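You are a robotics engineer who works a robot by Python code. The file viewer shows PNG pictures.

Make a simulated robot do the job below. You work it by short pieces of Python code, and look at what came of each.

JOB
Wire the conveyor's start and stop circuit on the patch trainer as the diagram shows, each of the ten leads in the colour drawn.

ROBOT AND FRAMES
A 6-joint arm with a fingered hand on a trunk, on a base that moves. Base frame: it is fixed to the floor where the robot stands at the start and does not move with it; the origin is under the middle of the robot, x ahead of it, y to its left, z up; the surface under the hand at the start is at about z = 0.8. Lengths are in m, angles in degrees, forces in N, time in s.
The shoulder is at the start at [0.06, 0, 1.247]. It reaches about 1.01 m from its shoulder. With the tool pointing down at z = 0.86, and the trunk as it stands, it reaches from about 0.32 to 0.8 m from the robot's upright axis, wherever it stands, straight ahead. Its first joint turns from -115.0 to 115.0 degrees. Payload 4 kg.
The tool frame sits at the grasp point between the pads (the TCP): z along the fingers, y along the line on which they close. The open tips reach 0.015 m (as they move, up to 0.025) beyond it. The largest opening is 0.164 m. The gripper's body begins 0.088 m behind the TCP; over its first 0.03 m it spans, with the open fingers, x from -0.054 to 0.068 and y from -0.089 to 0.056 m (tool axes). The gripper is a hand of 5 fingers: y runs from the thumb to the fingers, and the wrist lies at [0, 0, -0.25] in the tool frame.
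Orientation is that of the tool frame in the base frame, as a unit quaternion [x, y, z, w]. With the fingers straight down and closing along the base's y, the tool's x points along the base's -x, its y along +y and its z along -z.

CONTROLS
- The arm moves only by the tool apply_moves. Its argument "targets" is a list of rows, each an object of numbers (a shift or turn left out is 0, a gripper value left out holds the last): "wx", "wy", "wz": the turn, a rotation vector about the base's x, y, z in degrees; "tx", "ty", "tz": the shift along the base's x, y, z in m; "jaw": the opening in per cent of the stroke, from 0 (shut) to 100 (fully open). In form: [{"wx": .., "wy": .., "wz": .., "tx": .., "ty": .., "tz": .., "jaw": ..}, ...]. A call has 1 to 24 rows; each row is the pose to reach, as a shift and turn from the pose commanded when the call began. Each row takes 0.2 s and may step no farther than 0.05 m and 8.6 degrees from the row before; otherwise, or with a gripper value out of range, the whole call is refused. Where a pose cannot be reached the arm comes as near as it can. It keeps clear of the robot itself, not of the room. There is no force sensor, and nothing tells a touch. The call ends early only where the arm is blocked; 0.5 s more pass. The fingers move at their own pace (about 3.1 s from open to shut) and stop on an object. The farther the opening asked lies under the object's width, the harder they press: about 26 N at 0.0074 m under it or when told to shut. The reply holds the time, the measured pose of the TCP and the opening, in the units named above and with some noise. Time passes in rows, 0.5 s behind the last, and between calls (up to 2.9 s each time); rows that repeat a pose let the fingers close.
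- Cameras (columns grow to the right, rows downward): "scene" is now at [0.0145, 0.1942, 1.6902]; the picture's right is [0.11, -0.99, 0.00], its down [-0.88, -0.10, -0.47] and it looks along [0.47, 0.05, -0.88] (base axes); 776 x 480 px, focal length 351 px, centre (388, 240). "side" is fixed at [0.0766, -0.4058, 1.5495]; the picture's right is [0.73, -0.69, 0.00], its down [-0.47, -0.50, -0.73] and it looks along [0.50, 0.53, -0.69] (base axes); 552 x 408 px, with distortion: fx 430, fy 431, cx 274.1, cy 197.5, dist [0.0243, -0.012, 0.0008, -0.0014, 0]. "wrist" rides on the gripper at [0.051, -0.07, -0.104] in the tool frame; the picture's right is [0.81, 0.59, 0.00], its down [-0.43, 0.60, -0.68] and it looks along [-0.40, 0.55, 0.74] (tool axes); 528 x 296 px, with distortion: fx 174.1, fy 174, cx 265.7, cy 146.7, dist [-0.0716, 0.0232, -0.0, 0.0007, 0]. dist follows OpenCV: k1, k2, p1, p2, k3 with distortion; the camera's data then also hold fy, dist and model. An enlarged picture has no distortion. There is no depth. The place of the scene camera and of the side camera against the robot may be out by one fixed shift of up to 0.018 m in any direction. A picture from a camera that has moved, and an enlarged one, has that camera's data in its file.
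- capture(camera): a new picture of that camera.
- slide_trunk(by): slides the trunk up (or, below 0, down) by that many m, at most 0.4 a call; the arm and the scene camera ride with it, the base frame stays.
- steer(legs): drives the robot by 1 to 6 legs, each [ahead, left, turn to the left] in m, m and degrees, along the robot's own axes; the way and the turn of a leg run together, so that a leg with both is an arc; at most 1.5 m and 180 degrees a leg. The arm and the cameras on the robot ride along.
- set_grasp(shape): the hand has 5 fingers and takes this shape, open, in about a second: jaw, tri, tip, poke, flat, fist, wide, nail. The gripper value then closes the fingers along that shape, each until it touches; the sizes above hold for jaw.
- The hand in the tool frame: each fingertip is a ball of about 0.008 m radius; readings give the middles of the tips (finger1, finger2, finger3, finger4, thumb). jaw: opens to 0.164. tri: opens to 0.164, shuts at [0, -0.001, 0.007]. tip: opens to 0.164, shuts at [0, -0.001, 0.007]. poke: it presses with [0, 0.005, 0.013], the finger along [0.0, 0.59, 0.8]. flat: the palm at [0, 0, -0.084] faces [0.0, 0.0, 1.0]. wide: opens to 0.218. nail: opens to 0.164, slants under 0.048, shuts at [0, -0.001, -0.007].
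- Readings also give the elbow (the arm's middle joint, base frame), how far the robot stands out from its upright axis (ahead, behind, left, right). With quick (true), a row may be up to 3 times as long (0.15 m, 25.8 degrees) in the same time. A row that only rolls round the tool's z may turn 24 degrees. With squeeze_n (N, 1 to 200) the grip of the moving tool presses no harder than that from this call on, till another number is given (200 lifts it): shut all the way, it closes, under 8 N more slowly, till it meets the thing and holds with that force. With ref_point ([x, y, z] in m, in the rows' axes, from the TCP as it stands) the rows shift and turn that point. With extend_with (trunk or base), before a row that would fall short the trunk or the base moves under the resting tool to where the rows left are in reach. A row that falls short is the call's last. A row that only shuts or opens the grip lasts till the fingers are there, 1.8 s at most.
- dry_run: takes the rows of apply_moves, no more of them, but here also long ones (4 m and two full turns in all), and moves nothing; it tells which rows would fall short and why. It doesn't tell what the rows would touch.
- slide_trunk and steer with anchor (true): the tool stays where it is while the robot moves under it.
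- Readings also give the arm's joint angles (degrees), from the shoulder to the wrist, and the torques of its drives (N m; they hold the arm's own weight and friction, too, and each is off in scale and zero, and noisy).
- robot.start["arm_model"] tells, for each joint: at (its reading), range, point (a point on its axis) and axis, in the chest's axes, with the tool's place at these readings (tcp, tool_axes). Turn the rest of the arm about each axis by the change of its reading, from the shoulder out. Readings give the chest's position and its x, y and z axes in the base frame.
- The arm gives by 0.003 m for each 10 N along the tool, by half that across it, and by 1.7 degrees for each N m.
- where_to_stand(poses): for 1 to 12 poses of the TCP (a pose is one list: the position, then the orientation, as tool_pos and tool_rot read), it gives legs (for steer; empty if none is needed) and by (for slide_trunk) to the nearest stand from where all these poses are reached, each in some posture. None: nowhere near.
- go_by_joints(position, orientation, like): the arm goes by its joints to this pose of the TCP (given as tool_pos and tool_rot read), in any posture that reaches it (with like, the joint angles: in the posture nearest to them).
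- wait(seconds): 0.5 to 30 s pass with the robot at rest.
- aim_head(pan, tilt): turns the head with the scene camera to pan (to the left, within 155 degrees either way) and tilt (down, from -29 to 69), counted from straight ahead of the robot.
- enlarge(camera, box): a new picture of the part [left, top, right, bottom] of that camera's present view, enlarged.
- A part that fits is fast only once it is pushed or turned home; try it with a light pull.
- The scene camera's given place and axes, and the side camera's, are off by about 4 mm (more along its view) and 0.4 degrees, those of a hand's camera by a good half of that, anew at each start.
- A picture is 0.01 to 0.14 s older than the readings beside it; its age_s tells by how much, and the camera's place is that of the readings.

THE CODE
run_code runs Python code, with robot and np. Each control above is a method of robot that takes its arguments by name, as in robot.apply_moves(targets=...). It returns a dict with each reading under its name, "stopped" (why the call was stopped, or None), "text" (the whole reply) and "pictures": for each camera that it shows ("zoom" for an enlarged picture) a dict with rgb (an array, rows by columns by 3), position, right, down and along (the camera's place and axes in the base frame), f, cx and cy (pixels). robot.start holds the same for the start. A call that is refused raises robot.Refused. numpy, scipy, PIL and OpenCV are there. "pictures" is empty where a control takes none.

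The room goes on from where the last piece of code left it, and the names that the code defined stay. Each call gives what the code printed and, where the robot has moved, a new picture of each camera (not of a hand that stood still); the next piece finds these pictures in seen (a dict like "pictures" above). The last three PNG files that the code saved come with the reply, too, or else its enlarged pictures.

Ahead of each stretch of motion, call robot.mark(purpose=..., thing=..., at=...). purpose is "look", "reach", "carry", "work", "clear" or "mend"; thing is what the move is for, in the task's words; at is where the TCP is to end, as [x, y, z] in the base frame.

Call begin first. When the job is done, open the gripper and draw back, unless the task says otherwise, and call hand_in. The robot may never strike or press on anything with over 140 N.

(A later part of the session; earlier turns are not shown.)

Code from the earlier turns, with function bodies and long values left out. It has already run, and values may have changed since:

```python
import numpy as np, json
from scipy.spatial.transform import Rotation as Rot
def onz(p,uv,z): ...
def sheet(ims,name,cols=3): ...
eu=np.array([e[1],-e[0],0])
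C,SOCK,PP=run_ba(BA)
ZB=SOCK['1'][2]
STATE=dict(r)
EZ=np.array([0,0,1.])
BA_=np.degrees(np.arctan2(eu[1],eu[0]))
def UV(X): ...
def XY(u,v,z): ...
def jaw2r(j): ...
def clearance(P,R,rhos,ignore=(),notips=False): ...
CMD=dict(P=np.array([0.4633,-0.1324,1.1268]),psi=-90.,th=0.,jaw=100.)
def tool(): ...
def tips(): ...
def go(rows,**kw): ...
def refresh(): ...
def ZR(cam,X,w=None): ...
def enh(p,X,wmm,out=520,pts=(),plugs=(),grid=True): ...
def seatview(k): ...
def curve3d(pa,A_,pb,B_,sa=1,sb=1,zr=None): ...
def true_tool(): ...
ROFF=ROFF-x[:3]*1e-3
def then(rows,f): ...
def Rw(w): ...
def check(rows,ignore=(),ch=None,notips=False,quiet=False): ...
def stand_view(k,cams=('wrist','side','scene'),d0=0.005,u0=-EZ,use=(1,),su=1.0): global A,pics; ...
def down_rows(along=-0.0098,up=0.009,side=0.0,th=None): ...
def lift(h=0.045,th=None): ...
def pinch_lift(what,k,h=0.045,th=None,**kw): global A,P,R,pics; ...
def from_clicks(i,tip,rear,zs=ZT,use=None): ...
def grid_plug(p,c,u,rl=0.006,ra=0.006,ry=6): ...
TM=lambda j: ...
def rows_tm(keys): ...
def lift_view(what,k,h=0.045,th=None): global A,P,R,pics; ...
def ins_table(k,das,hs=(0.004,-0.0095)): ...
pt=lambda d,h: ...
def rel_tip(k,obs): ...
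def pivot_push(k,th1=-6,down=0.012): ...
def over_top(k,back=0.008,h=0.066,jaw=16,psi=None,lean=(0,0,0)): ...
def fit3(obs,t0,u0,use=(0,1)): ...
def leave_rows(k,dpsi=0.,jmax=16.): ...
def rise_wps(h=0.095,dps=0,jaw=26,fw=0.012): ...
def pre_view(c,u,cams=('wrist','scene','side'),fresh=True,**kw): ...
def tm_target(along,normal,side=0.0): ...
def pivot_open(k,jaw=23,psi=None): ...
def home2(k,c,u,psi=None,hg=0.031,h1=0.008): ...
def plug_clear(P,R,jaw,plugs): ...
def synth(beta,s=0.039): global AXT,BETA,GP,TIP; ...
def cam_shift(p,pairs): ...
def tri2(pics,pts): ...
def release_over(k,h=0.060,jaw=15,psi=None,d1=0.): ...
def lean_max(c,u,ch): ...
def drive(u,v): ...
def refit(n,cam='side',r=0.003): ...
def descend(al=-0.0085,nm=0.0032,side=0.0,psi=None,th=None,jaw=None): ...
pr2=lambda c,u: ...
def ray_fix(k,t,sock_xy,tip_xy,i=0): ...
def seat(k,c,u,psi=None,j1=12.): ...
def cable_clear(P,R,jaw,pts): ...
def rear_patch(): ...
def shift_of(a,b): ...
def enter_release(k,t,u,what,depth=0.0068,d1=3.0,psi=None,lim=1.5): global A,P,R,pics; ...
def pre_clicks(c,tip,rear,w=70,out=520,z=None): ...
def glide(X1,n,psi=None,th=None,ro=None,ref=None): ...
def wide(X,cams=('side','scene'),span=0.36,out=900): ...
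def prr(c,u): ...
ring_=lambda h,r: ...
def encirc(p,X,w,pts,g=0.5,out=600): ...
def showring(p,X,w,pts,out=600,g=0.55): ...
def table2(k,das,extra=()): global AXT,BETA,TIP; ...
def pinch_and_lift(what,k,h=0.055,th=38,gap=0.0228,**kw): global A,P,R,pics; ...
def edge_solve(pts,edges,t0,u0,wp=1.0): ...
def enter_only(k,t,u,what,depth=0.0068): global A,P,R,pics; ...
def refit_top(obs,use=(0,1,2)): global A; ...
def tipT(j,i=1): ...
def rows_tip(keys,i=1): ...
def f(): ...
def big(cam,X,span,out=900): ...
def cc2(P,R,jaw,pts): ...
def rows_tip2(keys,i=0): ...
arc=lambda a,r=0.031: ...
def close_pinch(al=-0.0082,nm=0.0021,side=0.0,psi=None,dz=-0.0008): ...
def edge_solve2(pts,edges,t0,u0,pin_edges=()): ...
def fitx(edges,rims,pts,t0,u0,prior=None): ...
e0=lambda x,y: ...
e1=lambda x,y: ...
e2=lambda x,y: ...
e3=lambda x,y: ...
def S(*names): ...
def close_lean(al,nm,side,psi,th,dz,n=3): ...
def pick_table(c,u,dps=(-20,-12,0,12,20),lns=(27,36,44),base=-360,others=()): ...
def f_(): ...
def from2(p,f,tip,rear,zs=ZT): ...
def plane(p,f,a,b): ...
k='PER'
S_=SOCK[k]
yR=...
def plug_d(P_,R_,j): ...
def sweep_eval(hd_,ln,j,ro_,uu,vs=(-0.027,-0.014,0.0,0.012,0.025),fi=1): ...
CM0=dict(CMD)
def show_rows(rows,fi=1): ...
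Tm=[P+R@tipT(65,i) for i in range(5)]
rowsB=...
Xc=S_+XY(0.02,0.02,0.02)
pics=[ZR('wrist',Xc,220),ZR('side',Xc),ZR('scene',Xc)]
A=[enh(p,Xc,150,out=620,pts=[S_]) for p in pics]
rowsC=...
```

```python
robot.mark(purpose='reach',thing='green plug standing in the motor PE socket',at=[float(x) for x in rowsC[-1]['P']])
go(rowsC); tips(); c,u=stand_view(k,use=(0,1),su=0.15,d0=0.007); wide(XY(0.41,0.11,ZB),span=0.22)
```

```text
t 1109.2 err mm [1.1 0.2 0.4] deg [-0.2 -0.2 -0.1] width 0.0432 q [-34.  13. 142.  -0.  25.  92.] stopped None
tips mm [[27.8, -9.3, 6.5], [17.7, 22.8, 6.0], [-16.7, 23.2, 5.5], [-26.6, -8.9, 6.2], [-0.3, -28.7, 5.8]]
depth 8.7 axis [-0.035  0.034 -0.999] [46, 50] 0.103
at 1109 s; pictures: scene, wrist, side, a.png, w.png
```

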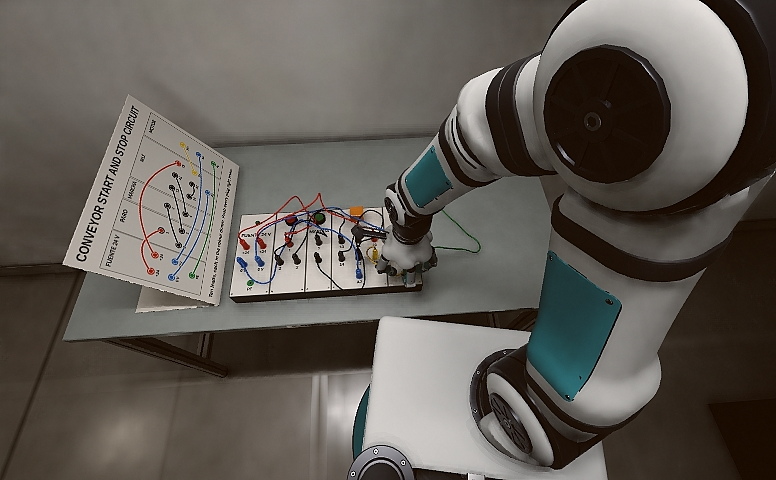

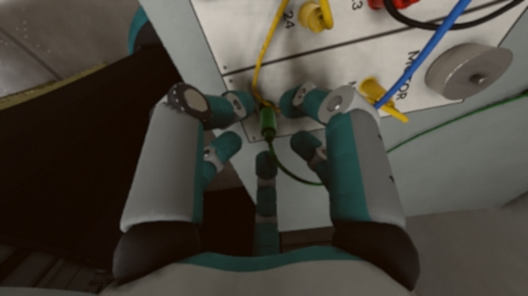

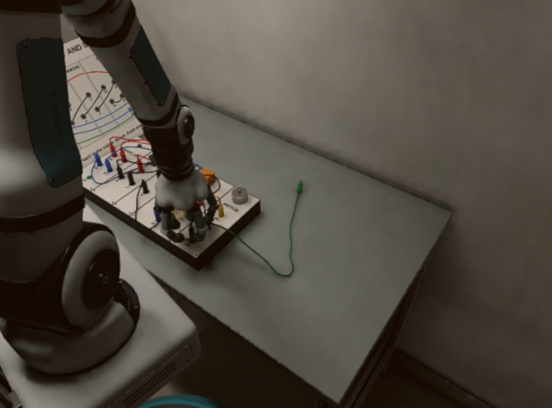

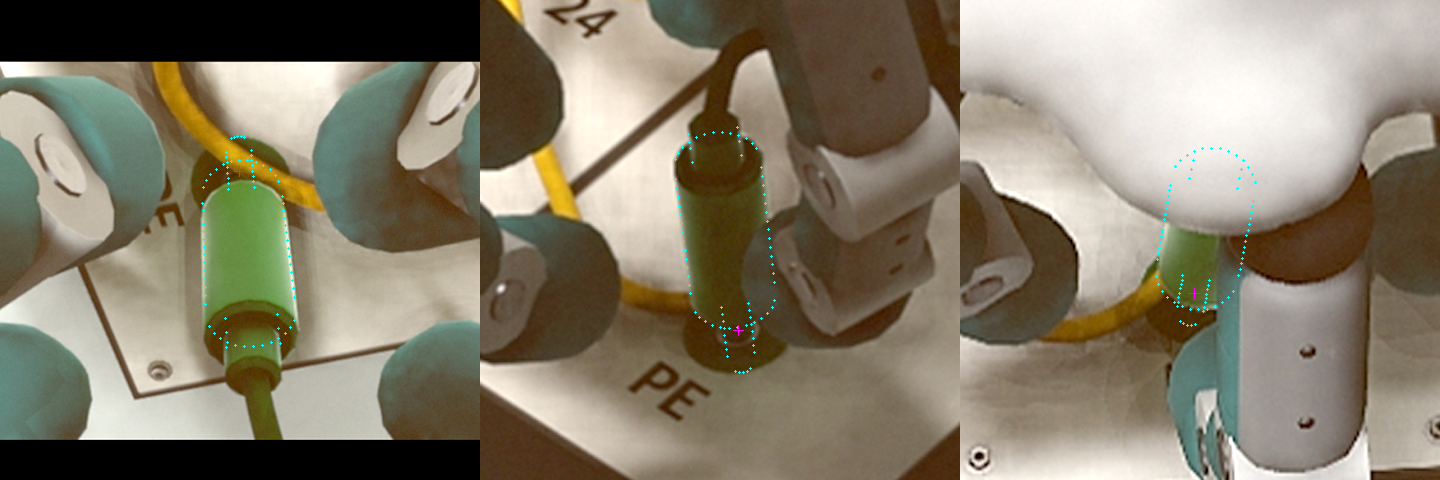

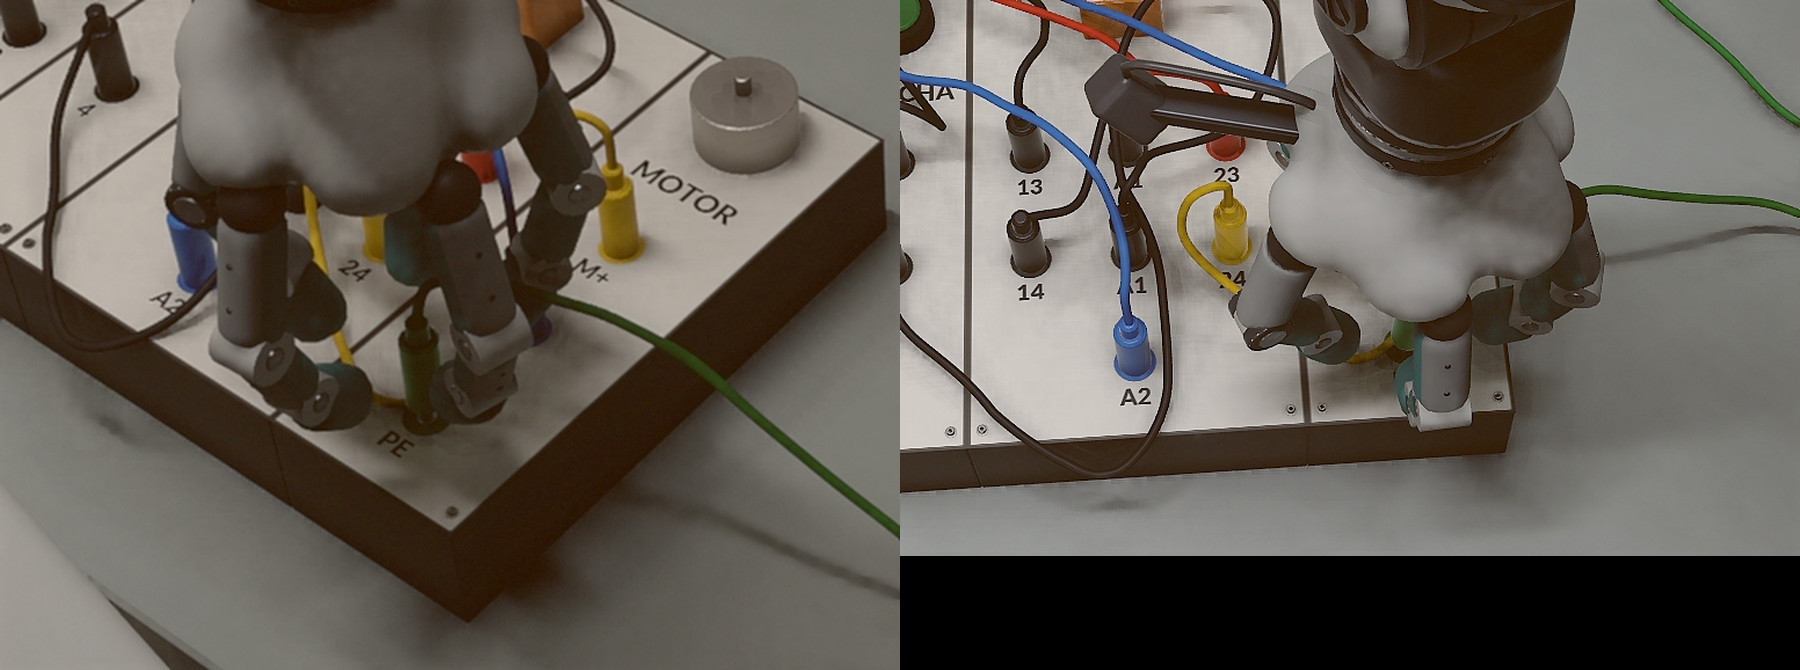

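```python
refresh(); Xc=S_+XY(0.008,0.008,0.005); pics=[ZR('wrist',Xc,130),ZR('side',Xc),ZR('scene',Xc)]
A=[enh(p,Xc,w_,out=660,pts=[S_]) for p,w_ in zip(pics,(70,70,70))]; sheet([a[0] for a in A],'a.png')
pw=ZR('wrist',XY(0.42,0.125,ZB+0.02),260); Bw=enh(pw,XY(0.415,0.125,ZB+0.02),160,out=900); Bw[0].save('b.png')
```

```text
at 1109 s; pictures: a.png, b.png
```

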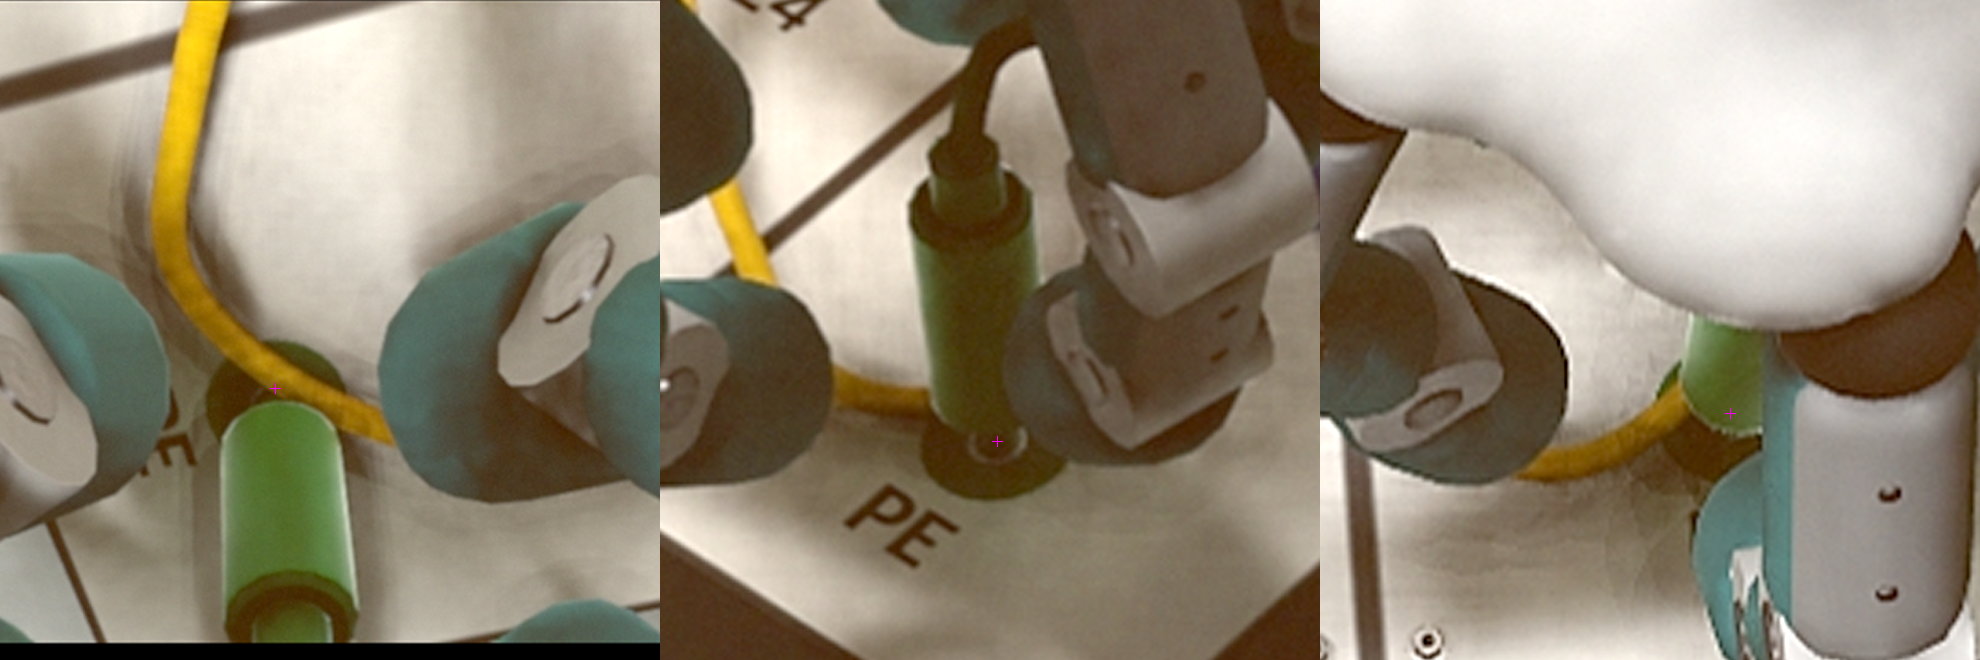

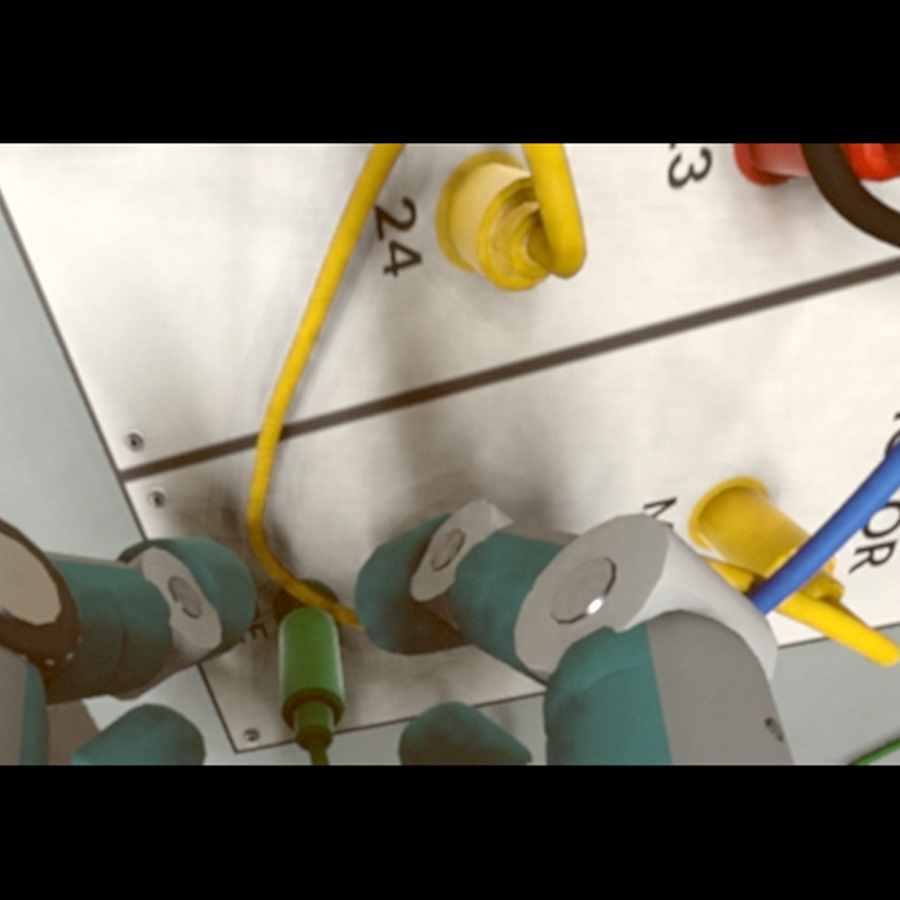

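```python
dq=A[0][1]((275,388))-A[0][1]((275,399))
wl=[A[0][1](x)+dq for x in ((205,10),(185,120),(172,230),(195,300),(240,350),(300,388),(380,425))]
print(curve3d(pics[2],[A[2][1](x) for x in ((215,468),(280,452),(330,428),(360,405))],pics[0],wl,zr=(ZB-0.003,ZB+0.03)), np.round(UV(S_)*1e3))
for h in (0.0018,0.004):
    print(h,np.round([UV(onz(pics[0],q,ZB+h)-S_)[:2]*1e3 for q in wl],1).tolist())
print(np.round([UV(onz(pics[2],A[2][1](x),ZB+0.0018)-S_)[:2]*1e3 for x in ((215,468),(280,452),(330,428),(360,405))],1).tolist())
```

```text
[[[375, 113, 1]], [[375, 106, 3]], [[378, 100, 3]], [[380, 97, 2]]] [380.  91. 842.]
0.0018 [[3.8, 41.9], [-0.8, 32.7], [-5.3, 22.5], [-5.1, 14.5], [-2.0, 7.8], [3.3, 1.7], [10.9, -5.1]]
0.004 [[4.1, 42.4], [-0.5, 33.4], [-4.9, 23.3], [-4.7, 15.5], [-1.7, 8.9], [3.5, 2.9], [11.1, -3.8]]
[[-5.5, 21.3], [-4.2, 14.3], [-1.9, 8.8], [0.6, 5.4]]
at 1109 s; pictures: none, as the robot has not moved
```

```python
gp=[S_+EZ*0.008,c-u*0.0225]; psF=108+BA_-360
P,R=true_tool(); print('true-cmd',np.round(UV(P-CMD['P'])*1e3,1),'tips',np.round([UV(x-S_)*1e3 for x in P+np.array(STATE['fingertips'])@R.T],1))
keysA=[(S_+XY(0.0255,0.019,0.037),psF,None,30,1,2),(S_+XY(-0.018,0.0192,0.030),None,None,None,10,4),(S_+XY(-0.019,0.0192,0.0125),None,None,None,None,2)]
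rowsA=rows_tip2(keysA,i=0); print(check(rowsA)); show_rows(rowsA,0)
keysB=[(S_+XY(0.008,0.0192,0.0108),None,None,None,3,3),(S_+XY(0.034,0.020,0.0108),None,None,None,0,3),(S_+XY(0.0184,0.0134,0.0108),None,None,18,0,3)]
rowsB=then(rowsA,lambda:rows_tip2(keysB,i=0))[len(rowsA):]; show_rows(rowsB,0)
```

```text
true-cmd [ 0.1 -1.5  1.3] tips [[ 21.7  17.6  42.1]
 [ 24.3 -15.9  42.7]
 [ -7.5 -29.1  43.2]
 [-28.7  -3.   42.4]
 [-11.6  25.2  42.7]]
8 rows; joints [-37.  14. 141.   0.  24.  94.] [-34.  19. 142.   3.  33.  96.] jump 2 OK | nearest [(3.5, 'board', 'f1tip', 7), (15.1, 'plug M-', 'f1tip', 1), (29.7, 'plug 24', 'f1', 7)]
True
[23. 18. 39.] -240 0 26 [142   0  24  94] (12.3, 'green', 'f2tip') [(15.7, 'plug M-', 'f2tip'), (30.0, 'board', 'f1tip')] (8.2, 'f1')
[25. 19. 37.] -242 0 30 [141   0  25  95] (15.3, 'green', 'f2tip') [(15.1, 'plug M-', 'f1tip'), (28.0, 'board', 'f1tip')] (5.0, 'f1')
[15. 19. 35.] -242 0 30 [141   1  27  95] (7.5, 'green', 'f2tip') [(23.2, 'plug M-', 'f1tip'), (26.3, 'board', 'f1tip')] (12.2, 'f1')
[ 4. 19. 34.] -242 0 30 [141   2  29  96] (3.2, 'green', 'f2tip') [(24.5, 'board', 'f1tip'), (31.3, 'plug M-', 'f2')] (18.0, 'f1')
[-7. 19. 32.] -242 0 30 [141   2  31  96] (4.6, 'green', 'f2') [(22.8, 'board', 'f1tip'), (36.1, 'plug 24', 'f1')] (23.1, 'f1')
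[-18.  19.  30.] -242 0 30 [141   3  33  96] (8.0, 'green', 'f2') [(21.0, 'board', 'f1tip'), (38.4, 'plug 24', 'f1')] (28.3, 'f1tip')
[-18.  19.  21.] -242 0 30 [141   3  31  96] (7.8, 'green', 'f2') [(12.2, 'board', 'f1tip'), (33.4, 'plug 24', 'f1')] (22.7, 'f1tip')
[-19.  19.  12.] -242 0 30 [141   3  30  95] (8.2, 'green', 'f2') [(3.5, 'board', 'f1tip'), (29.7, 'plug 24', 'f1')] (18.8, 'f1tip')
[-10.  19.  12.] -242 0 30 [141   2  27  96] (6.0, 'green', 'f2') [(2.9, 'board', 'f1tip'), (25.3, 'plug 24', 'f1')] (12.7, 'f1tip')
[-1. 19. 11.] -242 0 30 [142   2  25  96] (4.0, 'green', 'f2tip') [(2.4, 'board', 'f1tip'), (21.8, 'plug 24', 'f1')] (8.3, 'f2tip')
[ 8. 19. 11.] -242 0 30 [142   1  22  96] (5.5, 'green', 'f2tip') [(1.8, 'board', 'f1tip'), (19.6, 'plug 24', 'f1')] (2.2, 'f2tip')
[17. 19. 11.] -242 0 30 [141   1  21  96] (10.0, 'green', 'f2tip') [(1.8, 'board', 'f1tip'), (16.7, 'plug M-', 'f2')] (-2.5, 'f2tip')
[25. 20. 11.] -242 0 30 [141   0  20  95] (16.2, 'green', 'f2tip') [(1.8, 'board', 'f1tip'), (11.8, 'plug M-', 'f2')] (-5.1, 'f2tip')
[34. 20. 11.] -242 0 30 [140   0  19  95] (10.1, 'green', 'f4tip') [(1.8, 'board', 'f1tip'), (7.4, 'plug M-', 'f2')] (-4.4, 'f1')
[29. 18. 11.] -242 0 26 [141   0  19  95] (9.4, 'green', 'f4tip') [(1.8, 'board', 'f1tip'), (8.6, 'plug M-', 'f2')] (-5.6, 'f1')
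[24. 16. 11.] -242 0 22 [141   0  19  95] (8.6, 'green', 'f4tip') [(1.8, 'board', 'f1tip'), (10.0, 'plug M-', 'f2')] (-8.4, 'f2tip')
[18. 13. 11.] -242 0 18 [141   0  19  96] (7.6, 'green', 'f2tip') [(1.8, 'board', 'f1tip'), (11.8, 'plug M-', 'f2')] (-6.2, 'f2tip')
at 1109 s; pictures: none, as the robot has not moved
```

```python
import inspect
A,hw,hd,hs=seatview(k)
A=[enh(p,S_+EZ*0.01,130,out=620,pts=[S_]) for p in (ZR('wrist',S_+EZ*0.015,200),hd,hs)]
sheet([a[0] for a in A],'b.png')
show_rows(rowsA+rowsB)
```

```text
tips over socket [[21.7, 17.6, 42.1], [24.3, -15.9, 42.7], [-7.5, -29.1, 43.2], [-28.7, -3.0, 42.4], [-11.6, 25.2, 42.7]]
[ 24. -17.  39.] -240 0 26 [142   0  24  94] (12.3, 'green', 'f2tip') [(15.7, 'plug M-', 'f2tip'), (30.0, 'board', 'f1tip')] (8.2, 'f1')
[ 26. -19.  37.] -242 0 30 [141   0  25  95] (15.3, 'green', 'f2tip') [(15.1, 'plug M-', 'f1tip'), (28.0, 'board', 'f1tip')] (5.0, 'f1')
[ 15. -19.  36.] -242 0 30 [141   1  27  95] (7.5, 'green', 'f2tip') [(23.2, 'plug M-', 'f1tip'), (26.3, 'board', 'f1tip')] (12.2, 'f1')
[  4. -19.  35.] -242 0 30 [141   2  29  96] (3.2, 'green', 'f2tip') [(24.5, 'board', 'f1tip'), (31.3, 'plug M-', 'f2')] (18.0, 'f1')
[ -7. -19.  33.] -242 0 30 [141   2  31  96] (4.6, 'green', 'f2') [(22.8, 'board', 'f1tip'), (36.1, 'plug 24', 'f1')] (23.1, 'f1')
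[-18. -19.  32.] -242 0 30 [141   3  33  96] (8.0, 'green', 'f2') [(21.0, 'board', 'f1tip'), (38.4, 'plug 24', 'f1')] (28.3, 'f1tip')
[-18. -19.  23.] -242 0 30 [141   3  31  96] (7.8, 'green', 'f2') [(12.2, 'board', 'f1tip'), (33.4, 'plug 24', 'f1')] (22.7, 'f1tip')
[-19. -19.  15.] -242 0 30 [141   3  30  95] (8.2, 'green', 'f2') [(3.5, 'board', 'f1tip'), (29.7, 'plug 24', 'f1')] (18.8, 'f1tip')
[-10. -19.  14.] -242 0 30 [141   2  27  96] (6.0, 'green', 'f2') [(2.9, 'board', 'f1tip'), (25.3, 'plug 24', 'f1')] (12.7, 'f1tip')
[ -1. -19.  12.] -242 0 30 [142   2  25  96] (4.0, 'green', 'f2tip') [(2.4, 'board', 'f1tip'), (21.8, 'plug 24', 'f1')] (8.3, 'f2tip')
[  8. -19.  11.] -242 0 30 [142   1  22  96] (5.5, 'green', 'f2tip') [(1.8, 'board', 'f1tip'), (19.6, 'plug 24', 'f1')] (2.2, 'f2tip')
[ 17. -19.  11.] -242 0 30 [141   1  21  96] (10.0, 'green', 'f2tip') [(1.8, 'board', 'f1tip'), (16.7, 'plug M-', 'f2')] (-2.5, 'f2tip')
[ 25. -19.  11.] -242 0 30 [141   0  20  95] (16.2, 'green', 'f2tip') [(1.8, 'board', 'f1tip'), (11.8, 'plug M-', 'f2')] (-5.1, 'f2tip')
[ 34. -18.  11.] -242 0 30 [140   0  19  95] (10.1, 'green', 'f4tip') [(1.8, 'board', 'f1tip'), (7.4, 'plug M-', 'f2')] (-4.4, 'f1')
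[ 29. -17.  11.] -242 0 26 [141   0  19  95] (9.4, 'green', 'f4tip') [(1.8, 'board', 'f1tip'), (8.6, 'plug M-', 'f2')] (-5.6, 'f1')
[ 24. -15.  11.] -242 0 22 [141   0  19  95] (8.6, 'green', 'f4tip') [(1.8, 'board', 'f1tip'), (10.0, 'plug M-', 'f2')] (-8.4, 'f2tip')
[ 18. -13.  11.] -242 0 18 [141   0  19  96] (7.6, 'green', 'f2tip') [(1.8, 'board', 'f1tip'), (11.8, 'plug M-', 'f2')] (-6.2, 'f2tip')
at 1109 s; pictures: a.png, b.png
```

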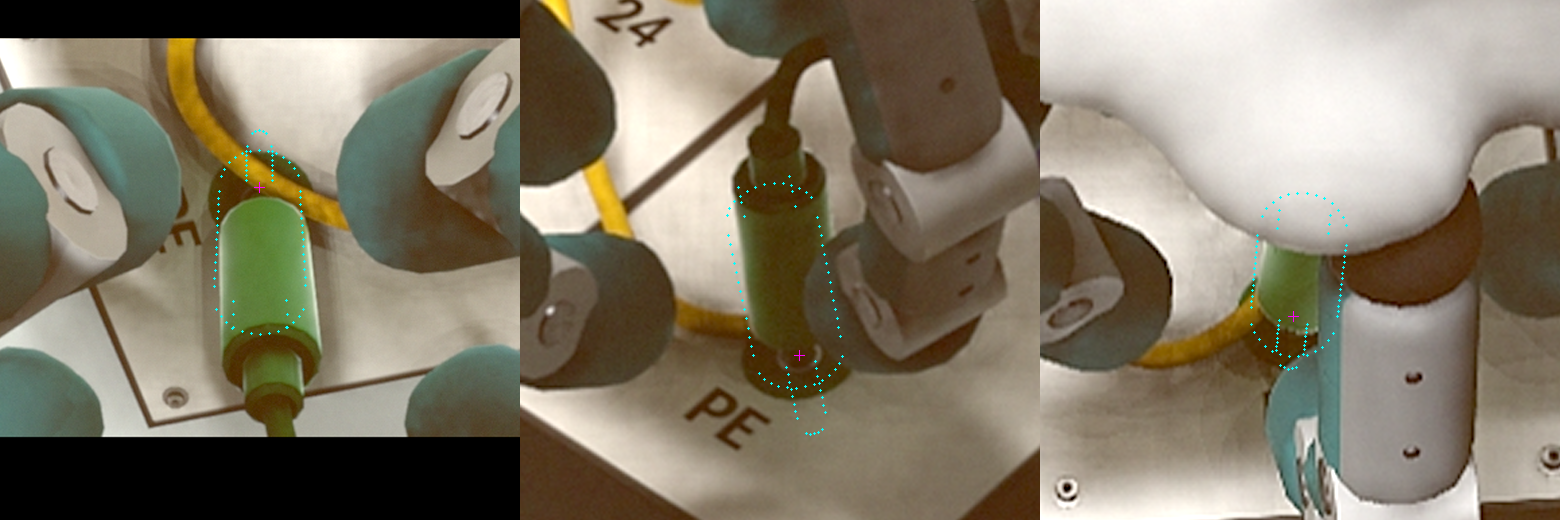

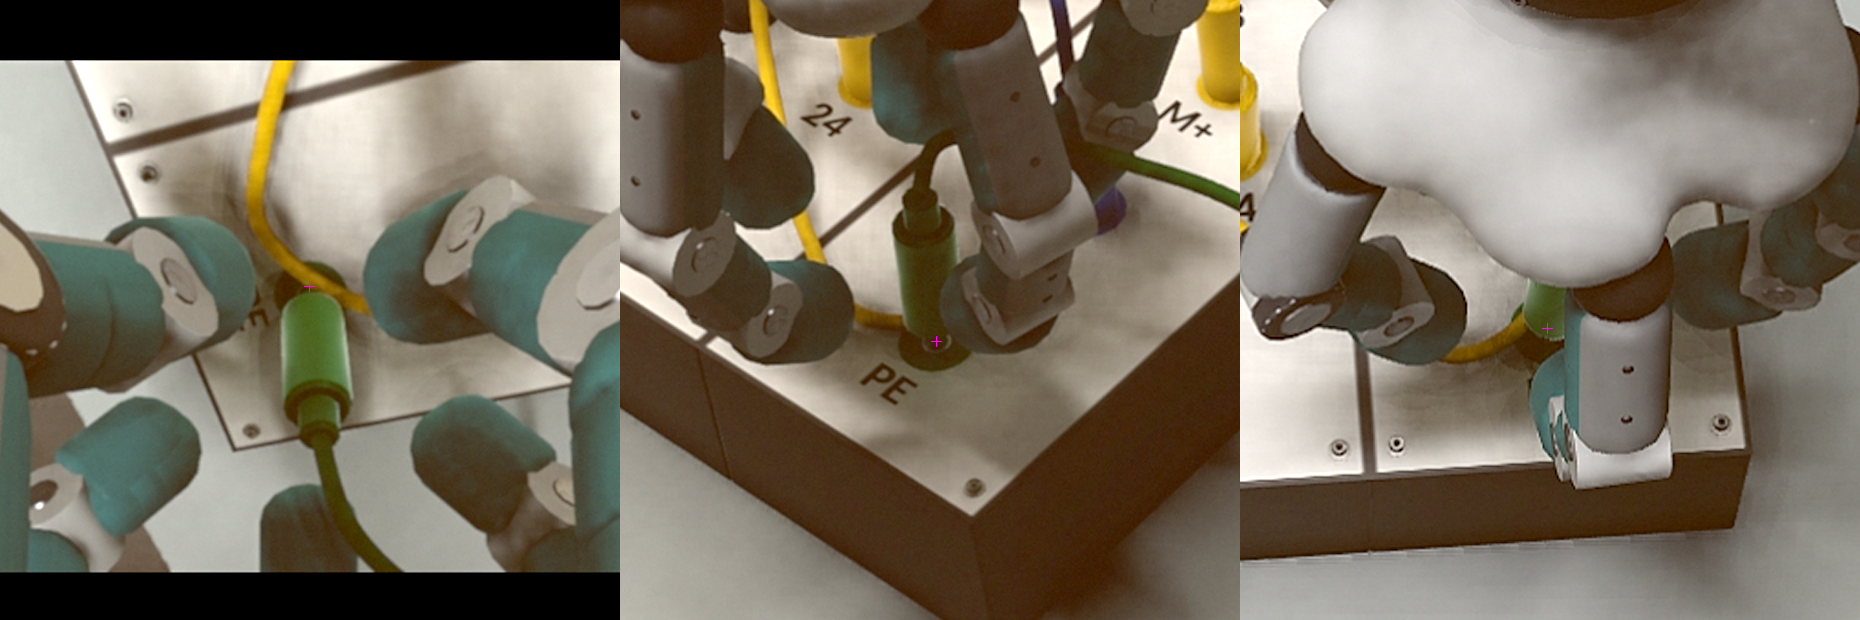

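```python
robot.mark(purpose='mend', thing='yellow lead lying under the green plug in the right PE socket', at=[float(x) for x in rowsA[-1]['P']])
go(rowsA)
A,hw,hd,hs=seatview(k)
A=[enh(p,S_+EZ*0.01,130,out=620,pts=[S_]) for p in (ZR('wrist',S_+EZ*0.015,200),hd,hs)]
sheet([a[0] for a in A],'b.png')
```

```text
t 1111.2 err mm [ 0.1 -0.6  0.1] deg [-0.5  0.2 -0.1] width 0.05 q [-37.  19. 141.   2.  31.  96.] stopped None
tips over socket [[-18.3, 17.5, 15.6], [-19.0, -20.1, 17.1], [-55.5, -31.7, 24.2], [-76.8, -1.5, 26.1], [-54.9, 29.2, 20.5]]
at 1111 s; pictures: scene, wrist, side, a.png, b.png
```

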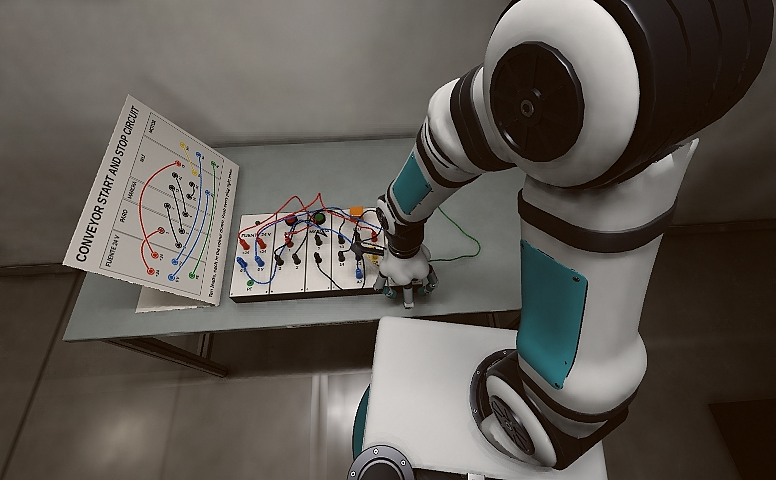

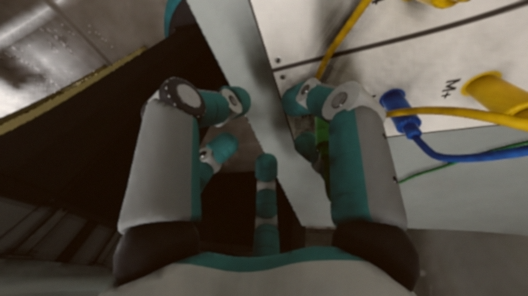

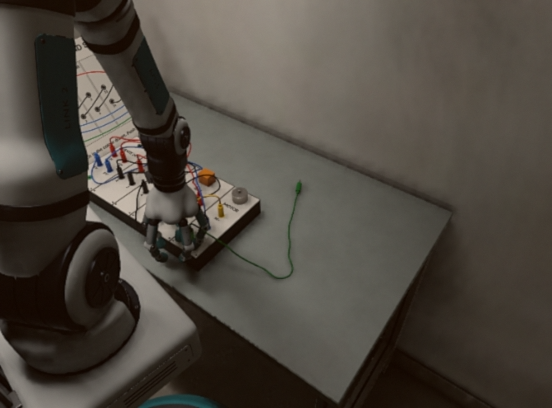

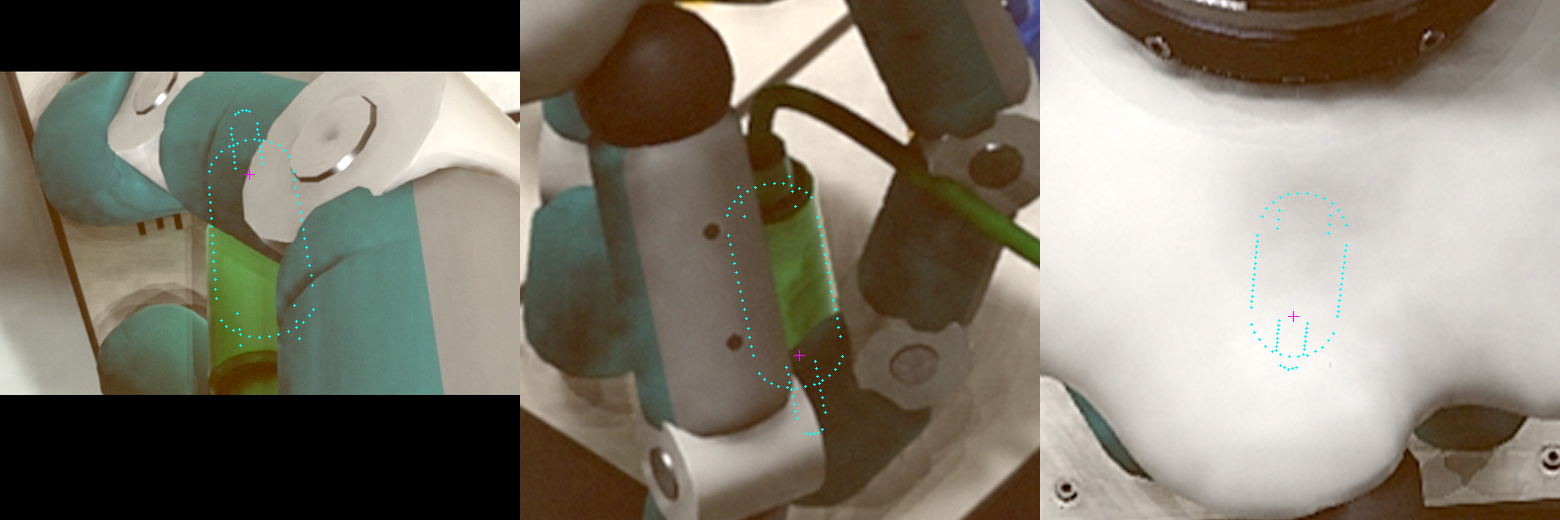

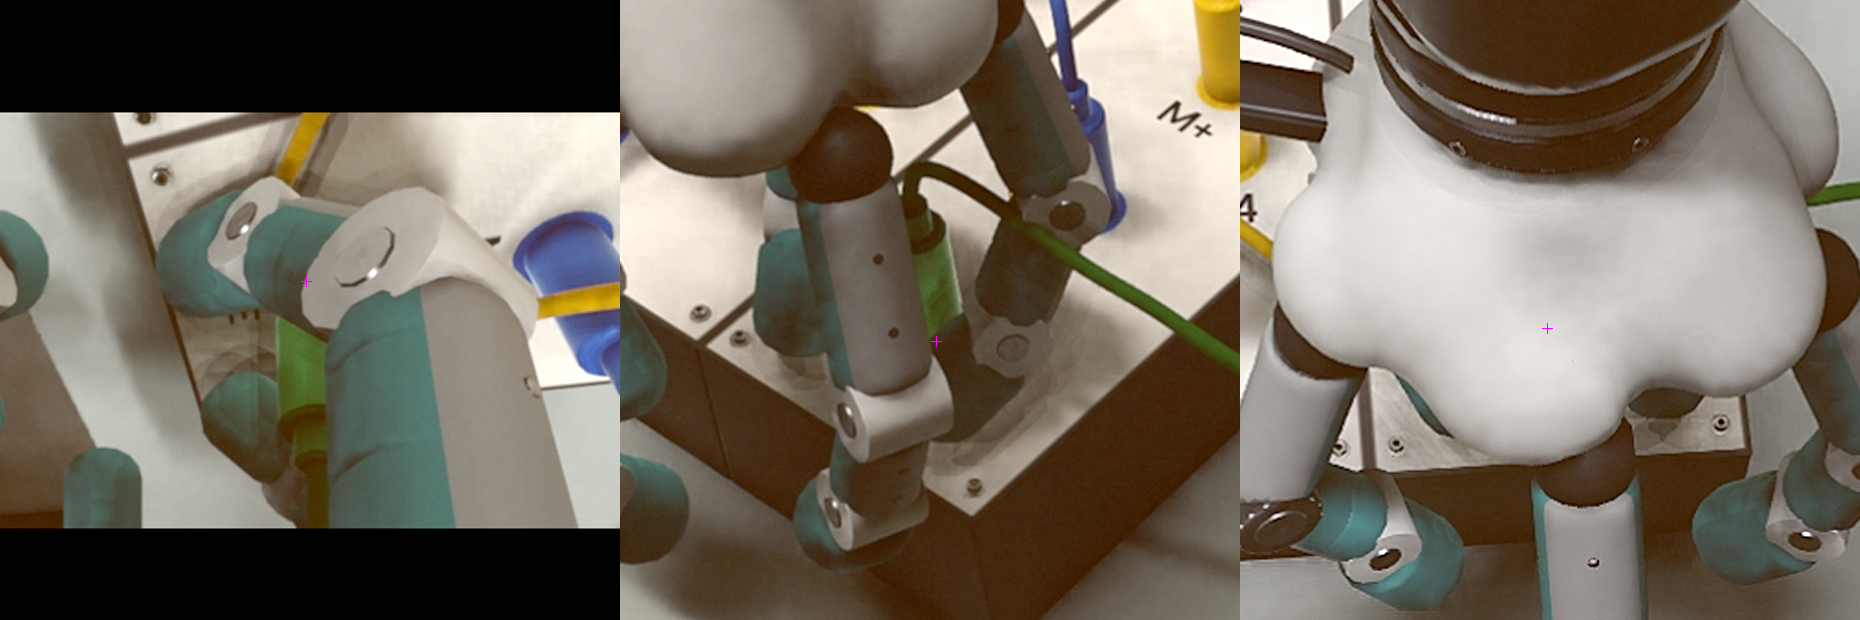

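```python
print(ROFF, S_, ZB)
P,R=true_tool(); tips=P+np.array(STATE['fingertips'])@R.T
print(np.round(UV(tips[0]-S_)*1e3,1), np.round((P-CMD['P'])*1e3,1))
for w in rowsB:
    R_=Rw(w); print(np.round(UV(w['P']+R_@tipT(w['jaw'],0)-S_)*1e3,1), np.round(UV(w['P']+R_@tipT(w['jaw'],1)-S_)*1e3,1), np.round(UV(w['P']+R_@tipT(w['jaw'],3)-S_)*1e3,1))
print(np.round(yR,4))
```

```text
[-0.0003  0.0009  0.0039] [0.3574 0.1581 0.8425] 0.8424658979006756
[-18.3  17.5  15.6] [ 0.2 -1.7  2.9]
[-10.   19.2  11.9] [ -9.9 -19.1  13.5] [-68.4   0.2  20.2]
[-1.  19.2 11.4] [ -1.  -19.1  12.5] [-59.7   0.1  17.1]
[ 8.  19.2 10.8] [  8.  -19.1  11.4] [-50.9   0.1  14. ]
[16.7 19.5 10.8] [ 16.7 -18.9  11.2] [-42.3   0.3  13. ]
[25.3 19.7 10.8] [ 25.3 -18.6  11. ] [-33.6   0.6  11.9]
[34.  20.  10.8] [ 34.  -18.3  10.8] [-25.    0.8  10.8]
[28.8 17.8 10.8] [ 28.8 -16.7  10.8] [-24.2   0.6  10.8]
[23.6 15.6 10.8] [ 23.6 -15.   10.8] [-23.5   0.3  10.8]
[18.4 13.4 10.8] [ 18.4 -13.4  10.8] [-22.8   0.   10.8]
[[0.3589 0.1615 0.8445]
 [0.3666 0.1527 0.8445]
 [0.3755 0.1482 0.8475]
 [0.3846 0.1489 0.8535]
 [0.3897 0.1539 0.8605]
 [0.393  0.1636 0.8685]
 [0.3948 0.1762 0.8765]
 [0.3978 0.1879 0.8865]
 [0.4026 0.1949 0.8955]
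 [0.4105 0.1963 0.9035]
 [0.422  0.1943 0.9065]
 [0.4364 0.1878 0.9055]
 [0.4472 0.1786 0.9015]]
at 1111 s; pictures: none, as the robot has not moved
```

```python
print(STATE.keys())
print(np.round((tool()[0]-CMD['P'])*1e3,1))
```

```text
dict_keys(['stopped', 'text', 'clock', 'tool_pos', 'tool_rot', 'gripper_width', 'shape', 'fingertips', 'joint angles', 'joint torques', 'elbow', 'trunk travel left (down, up)', 'robot x, y, heading', 'stands out', 'chest position', 'chest axes', 'head pan, tilt', 'pictures', "joints allow a turn about the tool's z of"])
[-0.2  0.2  3.9]
at 1111 s; pictures: none, as the robot has not moved
```

```python
dv=XY(0,0.0008,0)-XY(0,0,0)
rowsB2=[dict(w,P=w['P']+dv-EZ*dz_) for w,dz_ in zip(rowsB,(0.0041,0.0036,0.003,0.003,0.003,0.003,0.003,0.003,0.003))]
r0=dict(rowsA[-1]); r0['P']=r0['P']+dv+eu*0.002-EZ*0.0045
rowsB2=[r0]+rowsB2
show_rows(rowsB2,0)
```

```text
[-17.  20.   8.] -242 0 30 [140   3  29  95] (7.0, 'green', 'f2') [(-1.0, 'board', 'f1tip'), (26.2, 'plug 24', 'f1')] (16.4, 'f1tip')
[-10.  20.   8.] -242 0 30 [141   3  26  96] (5.4, 'green', 'f2') [(-1.2, 'board', 'f1tip'), (23.1, 'plug 24', 'f1')] (11.9, 'f1tip')
[-1. 20.  8.] -242 0 30 [142   2  24  96] (3.4, 'green', 'f2tip') [(-1.2, 'board', 'f1tip'), (19.5, 'plug 24', 'f1')] (6.1, 'f2tip')
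[ 8. 20.  8.] -242 0 30 [142   1  21  96] (5.0, 'green', 'f2tip') [(-1.2, 'board', 'f1tip'), (17.3, 'plug 24', 'f1')] (0.2, 'f2tip')
[17. 20.  8.] -242 0 30 [141   1  21  96] (9.6, 'green', 'f2tip') [(-1.2, 'board', 'f1tip'), (15.7, 'plug 24', 'f1')] (-4.4, 'f2tip')
[25. 21.  8.] -242 0 30 [141   1  20  95] (15.9, 'green', 'f2tip') [(-1.2, 'board', 'f1tip'), (11.0, 'plug M-', 'f2')] (-5.0, 'f2tip')
[34. 21.  8.] -242 0 30 [140   0  19  95] (10.0, 'green', 'f4tip') [(-1.2, 'board', 'f1tip'), (6.7, 'plug M-', 'f2')] (-3.0, 'f1')
[29. 19.  8.] -242 0 26 [140   0  19  95] (9.3, 'green', 'f4tip') [(-1.2, 'board', 'f1tip'), (7.9, 'plug M-', 'f2')] (-4.4, 'f2tip')
[24. 16.  8.] -242 0 22 [141   0  19  96] (8.5, 'green', 'f4tip') [(-1.2, 'board', 'f1tip'), (9.2, 'plug M-', 'f2')] (-7.8, 'f2tip')
[18. 14.  8.] -242 0 18 [141   0  18  96] (7.0, 'green', 'f3tip') [(-1.2, 'board', 'f1tip'), (11.2, 'plug M-', 'f2')] (-8.4, 'f2tip')
at 1111 s; pictures: none, as the robot has not moved
```

```python
robot.mark(purpose='mend', thing='yellow lead lying under the green plug in the right PE socket', at=[float(x) for x in rowsB2[6]['P']])
tq0=np.array(STATE['joint torques'])
go(rowsB2[:7])
print(np.round(np.array(STATE['joint torques'])-tq0,1))
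A,hw,hd,hs=seatview(k)
A=[enh(p,S_+EZ*0.01+eu*0.01,130,out=620,pts=[S_]) for p in (ZR('wrist',S_+EZ*0.015,200),hd,hs)]
sheet([a[0] for a in A],'b.png')
```

```text
t 1113.3 err mm [ 1.3 -1.4  0.6] deg [-0.3  0.2 -0. ] width 0.05 q [-34.  20. 140.  -0.  20.  96.] stopped None
[-0.7 -1.2 -0.1 -0.9 -0.2 -0.4  0.1]
tips over socket [[33.9, 21.4, 10.5], [34.9, -16.2, 10.3], [-2.2, -28.0, 10.5], [-23.8, 2.0, 10.8], [-1.3, 32.9, 10.4]]
at 1113 s; pictures: scene, wrist, side, a.png, b.png
```

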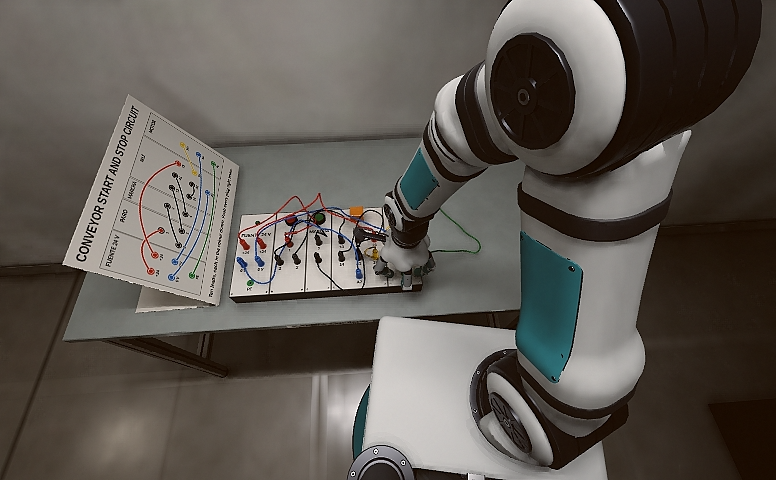

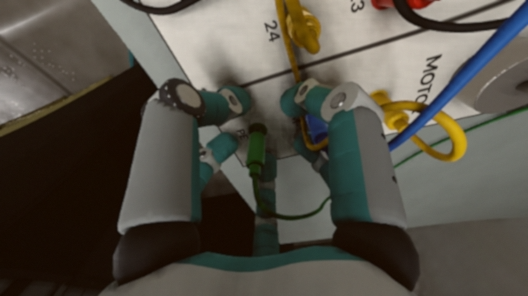

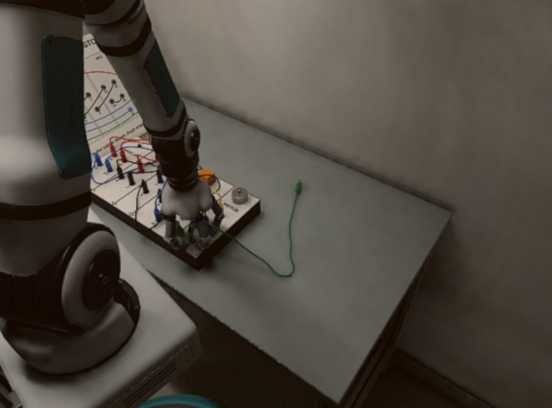

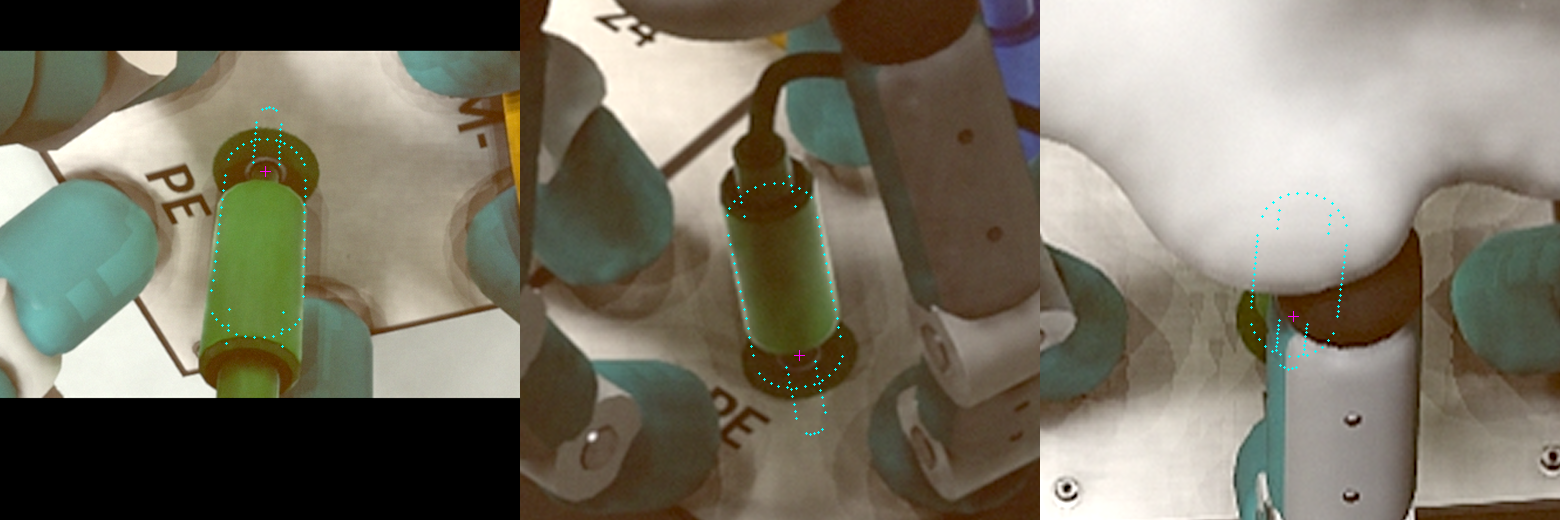

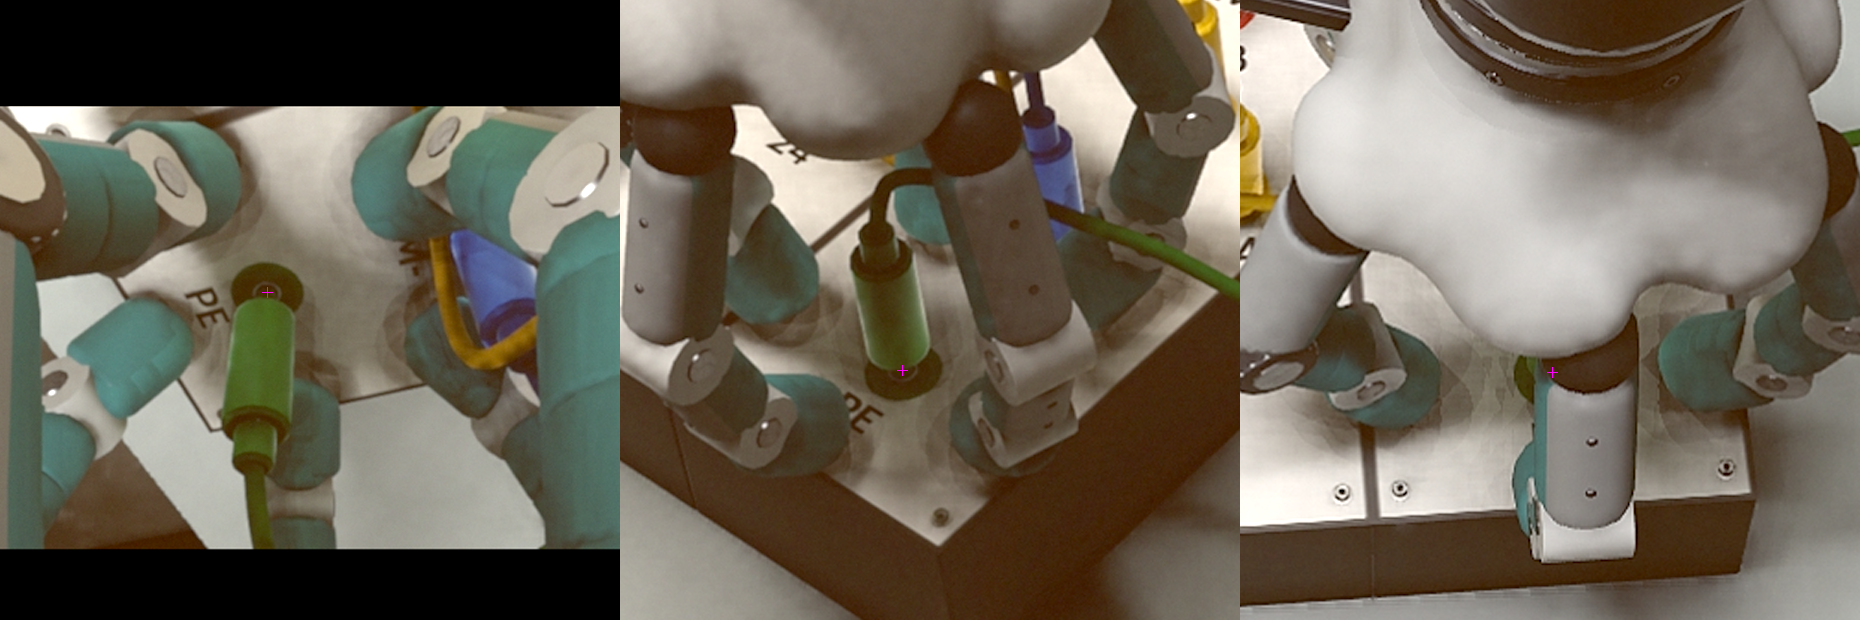

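```python
P,R=true_tool(); off=(P-CMD['P']); print(np.round(UV(off)*1e3,1))
Pc=S_*[1,1,0]+EZ*CMD['P'][2]-off*[1,1,0]
ct=(R@np.array([0,0,0.0063]))*[1,1,0]; Pc=Pc-ct
rowsC=[dict(CMD,P=CMD['P']+(Pc-CMD['P'])*f,jaw=30-14*f) for f in (1/3,2/3,1.)]
show_rows(rowsC,0)
robot.mark(purpose='reach', thing='green plug standing in the right PE socket', at=[float(x) for x in Pc])
go(rowsC)
A,hw,hd,hs=seatview(k)
A=[enh(p,S_+EZ*0.01+eu*0.01,130,out=620,pts=[S_]) for p in (ZR('wrist',S_+EZ*0.015,200),hd,hs)]
sheet([a[0] for a in A],'b.png')
```

```text
[0.9 0.5 2.8]
[28. 18.  8.] -242 0 25 [140   0  19  95] (9.0, 'green', 'f4tip') [(-1.2, 'board', 'f1tip'), (8.4, 'plug M-', 'f2')] (-4.9, 'f2tip')
[22. 15.  8.] -242 0 21 [141   0  19  95] (8.0, 'green', 'f4tip') [(-1.2, 'board', 'f1tip'), (10.3, 'plug M-', 'f2')] (-8.4, 'f2tip')
[16. 12.  8.] -242 0 16 [141   0  18  96] (5.1, 'green', 'f1tip') [(-1.2, 'board', 'f1tip'), (12.1, 'plug M-', 'f1')] (-7.5, 'f2tip')
t 1114.4 err mm [ 1.3 -1.8  0.7] deg [-0.3  0.1 -0. ] width 0.0351 q [-34.  19. 142.  -0.  19.  96.] stopped None
tips over socket [[14.9, 11.5, 13.3], [17.7, -15.4, 12.0], [-6.5, -23.4, 11.8], [-23.0, -1.3, 11.4], [-7.9, 22.9, 11.0]]
at 1114 s; pictures: scene, wrist, side, a.png, b.png
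```

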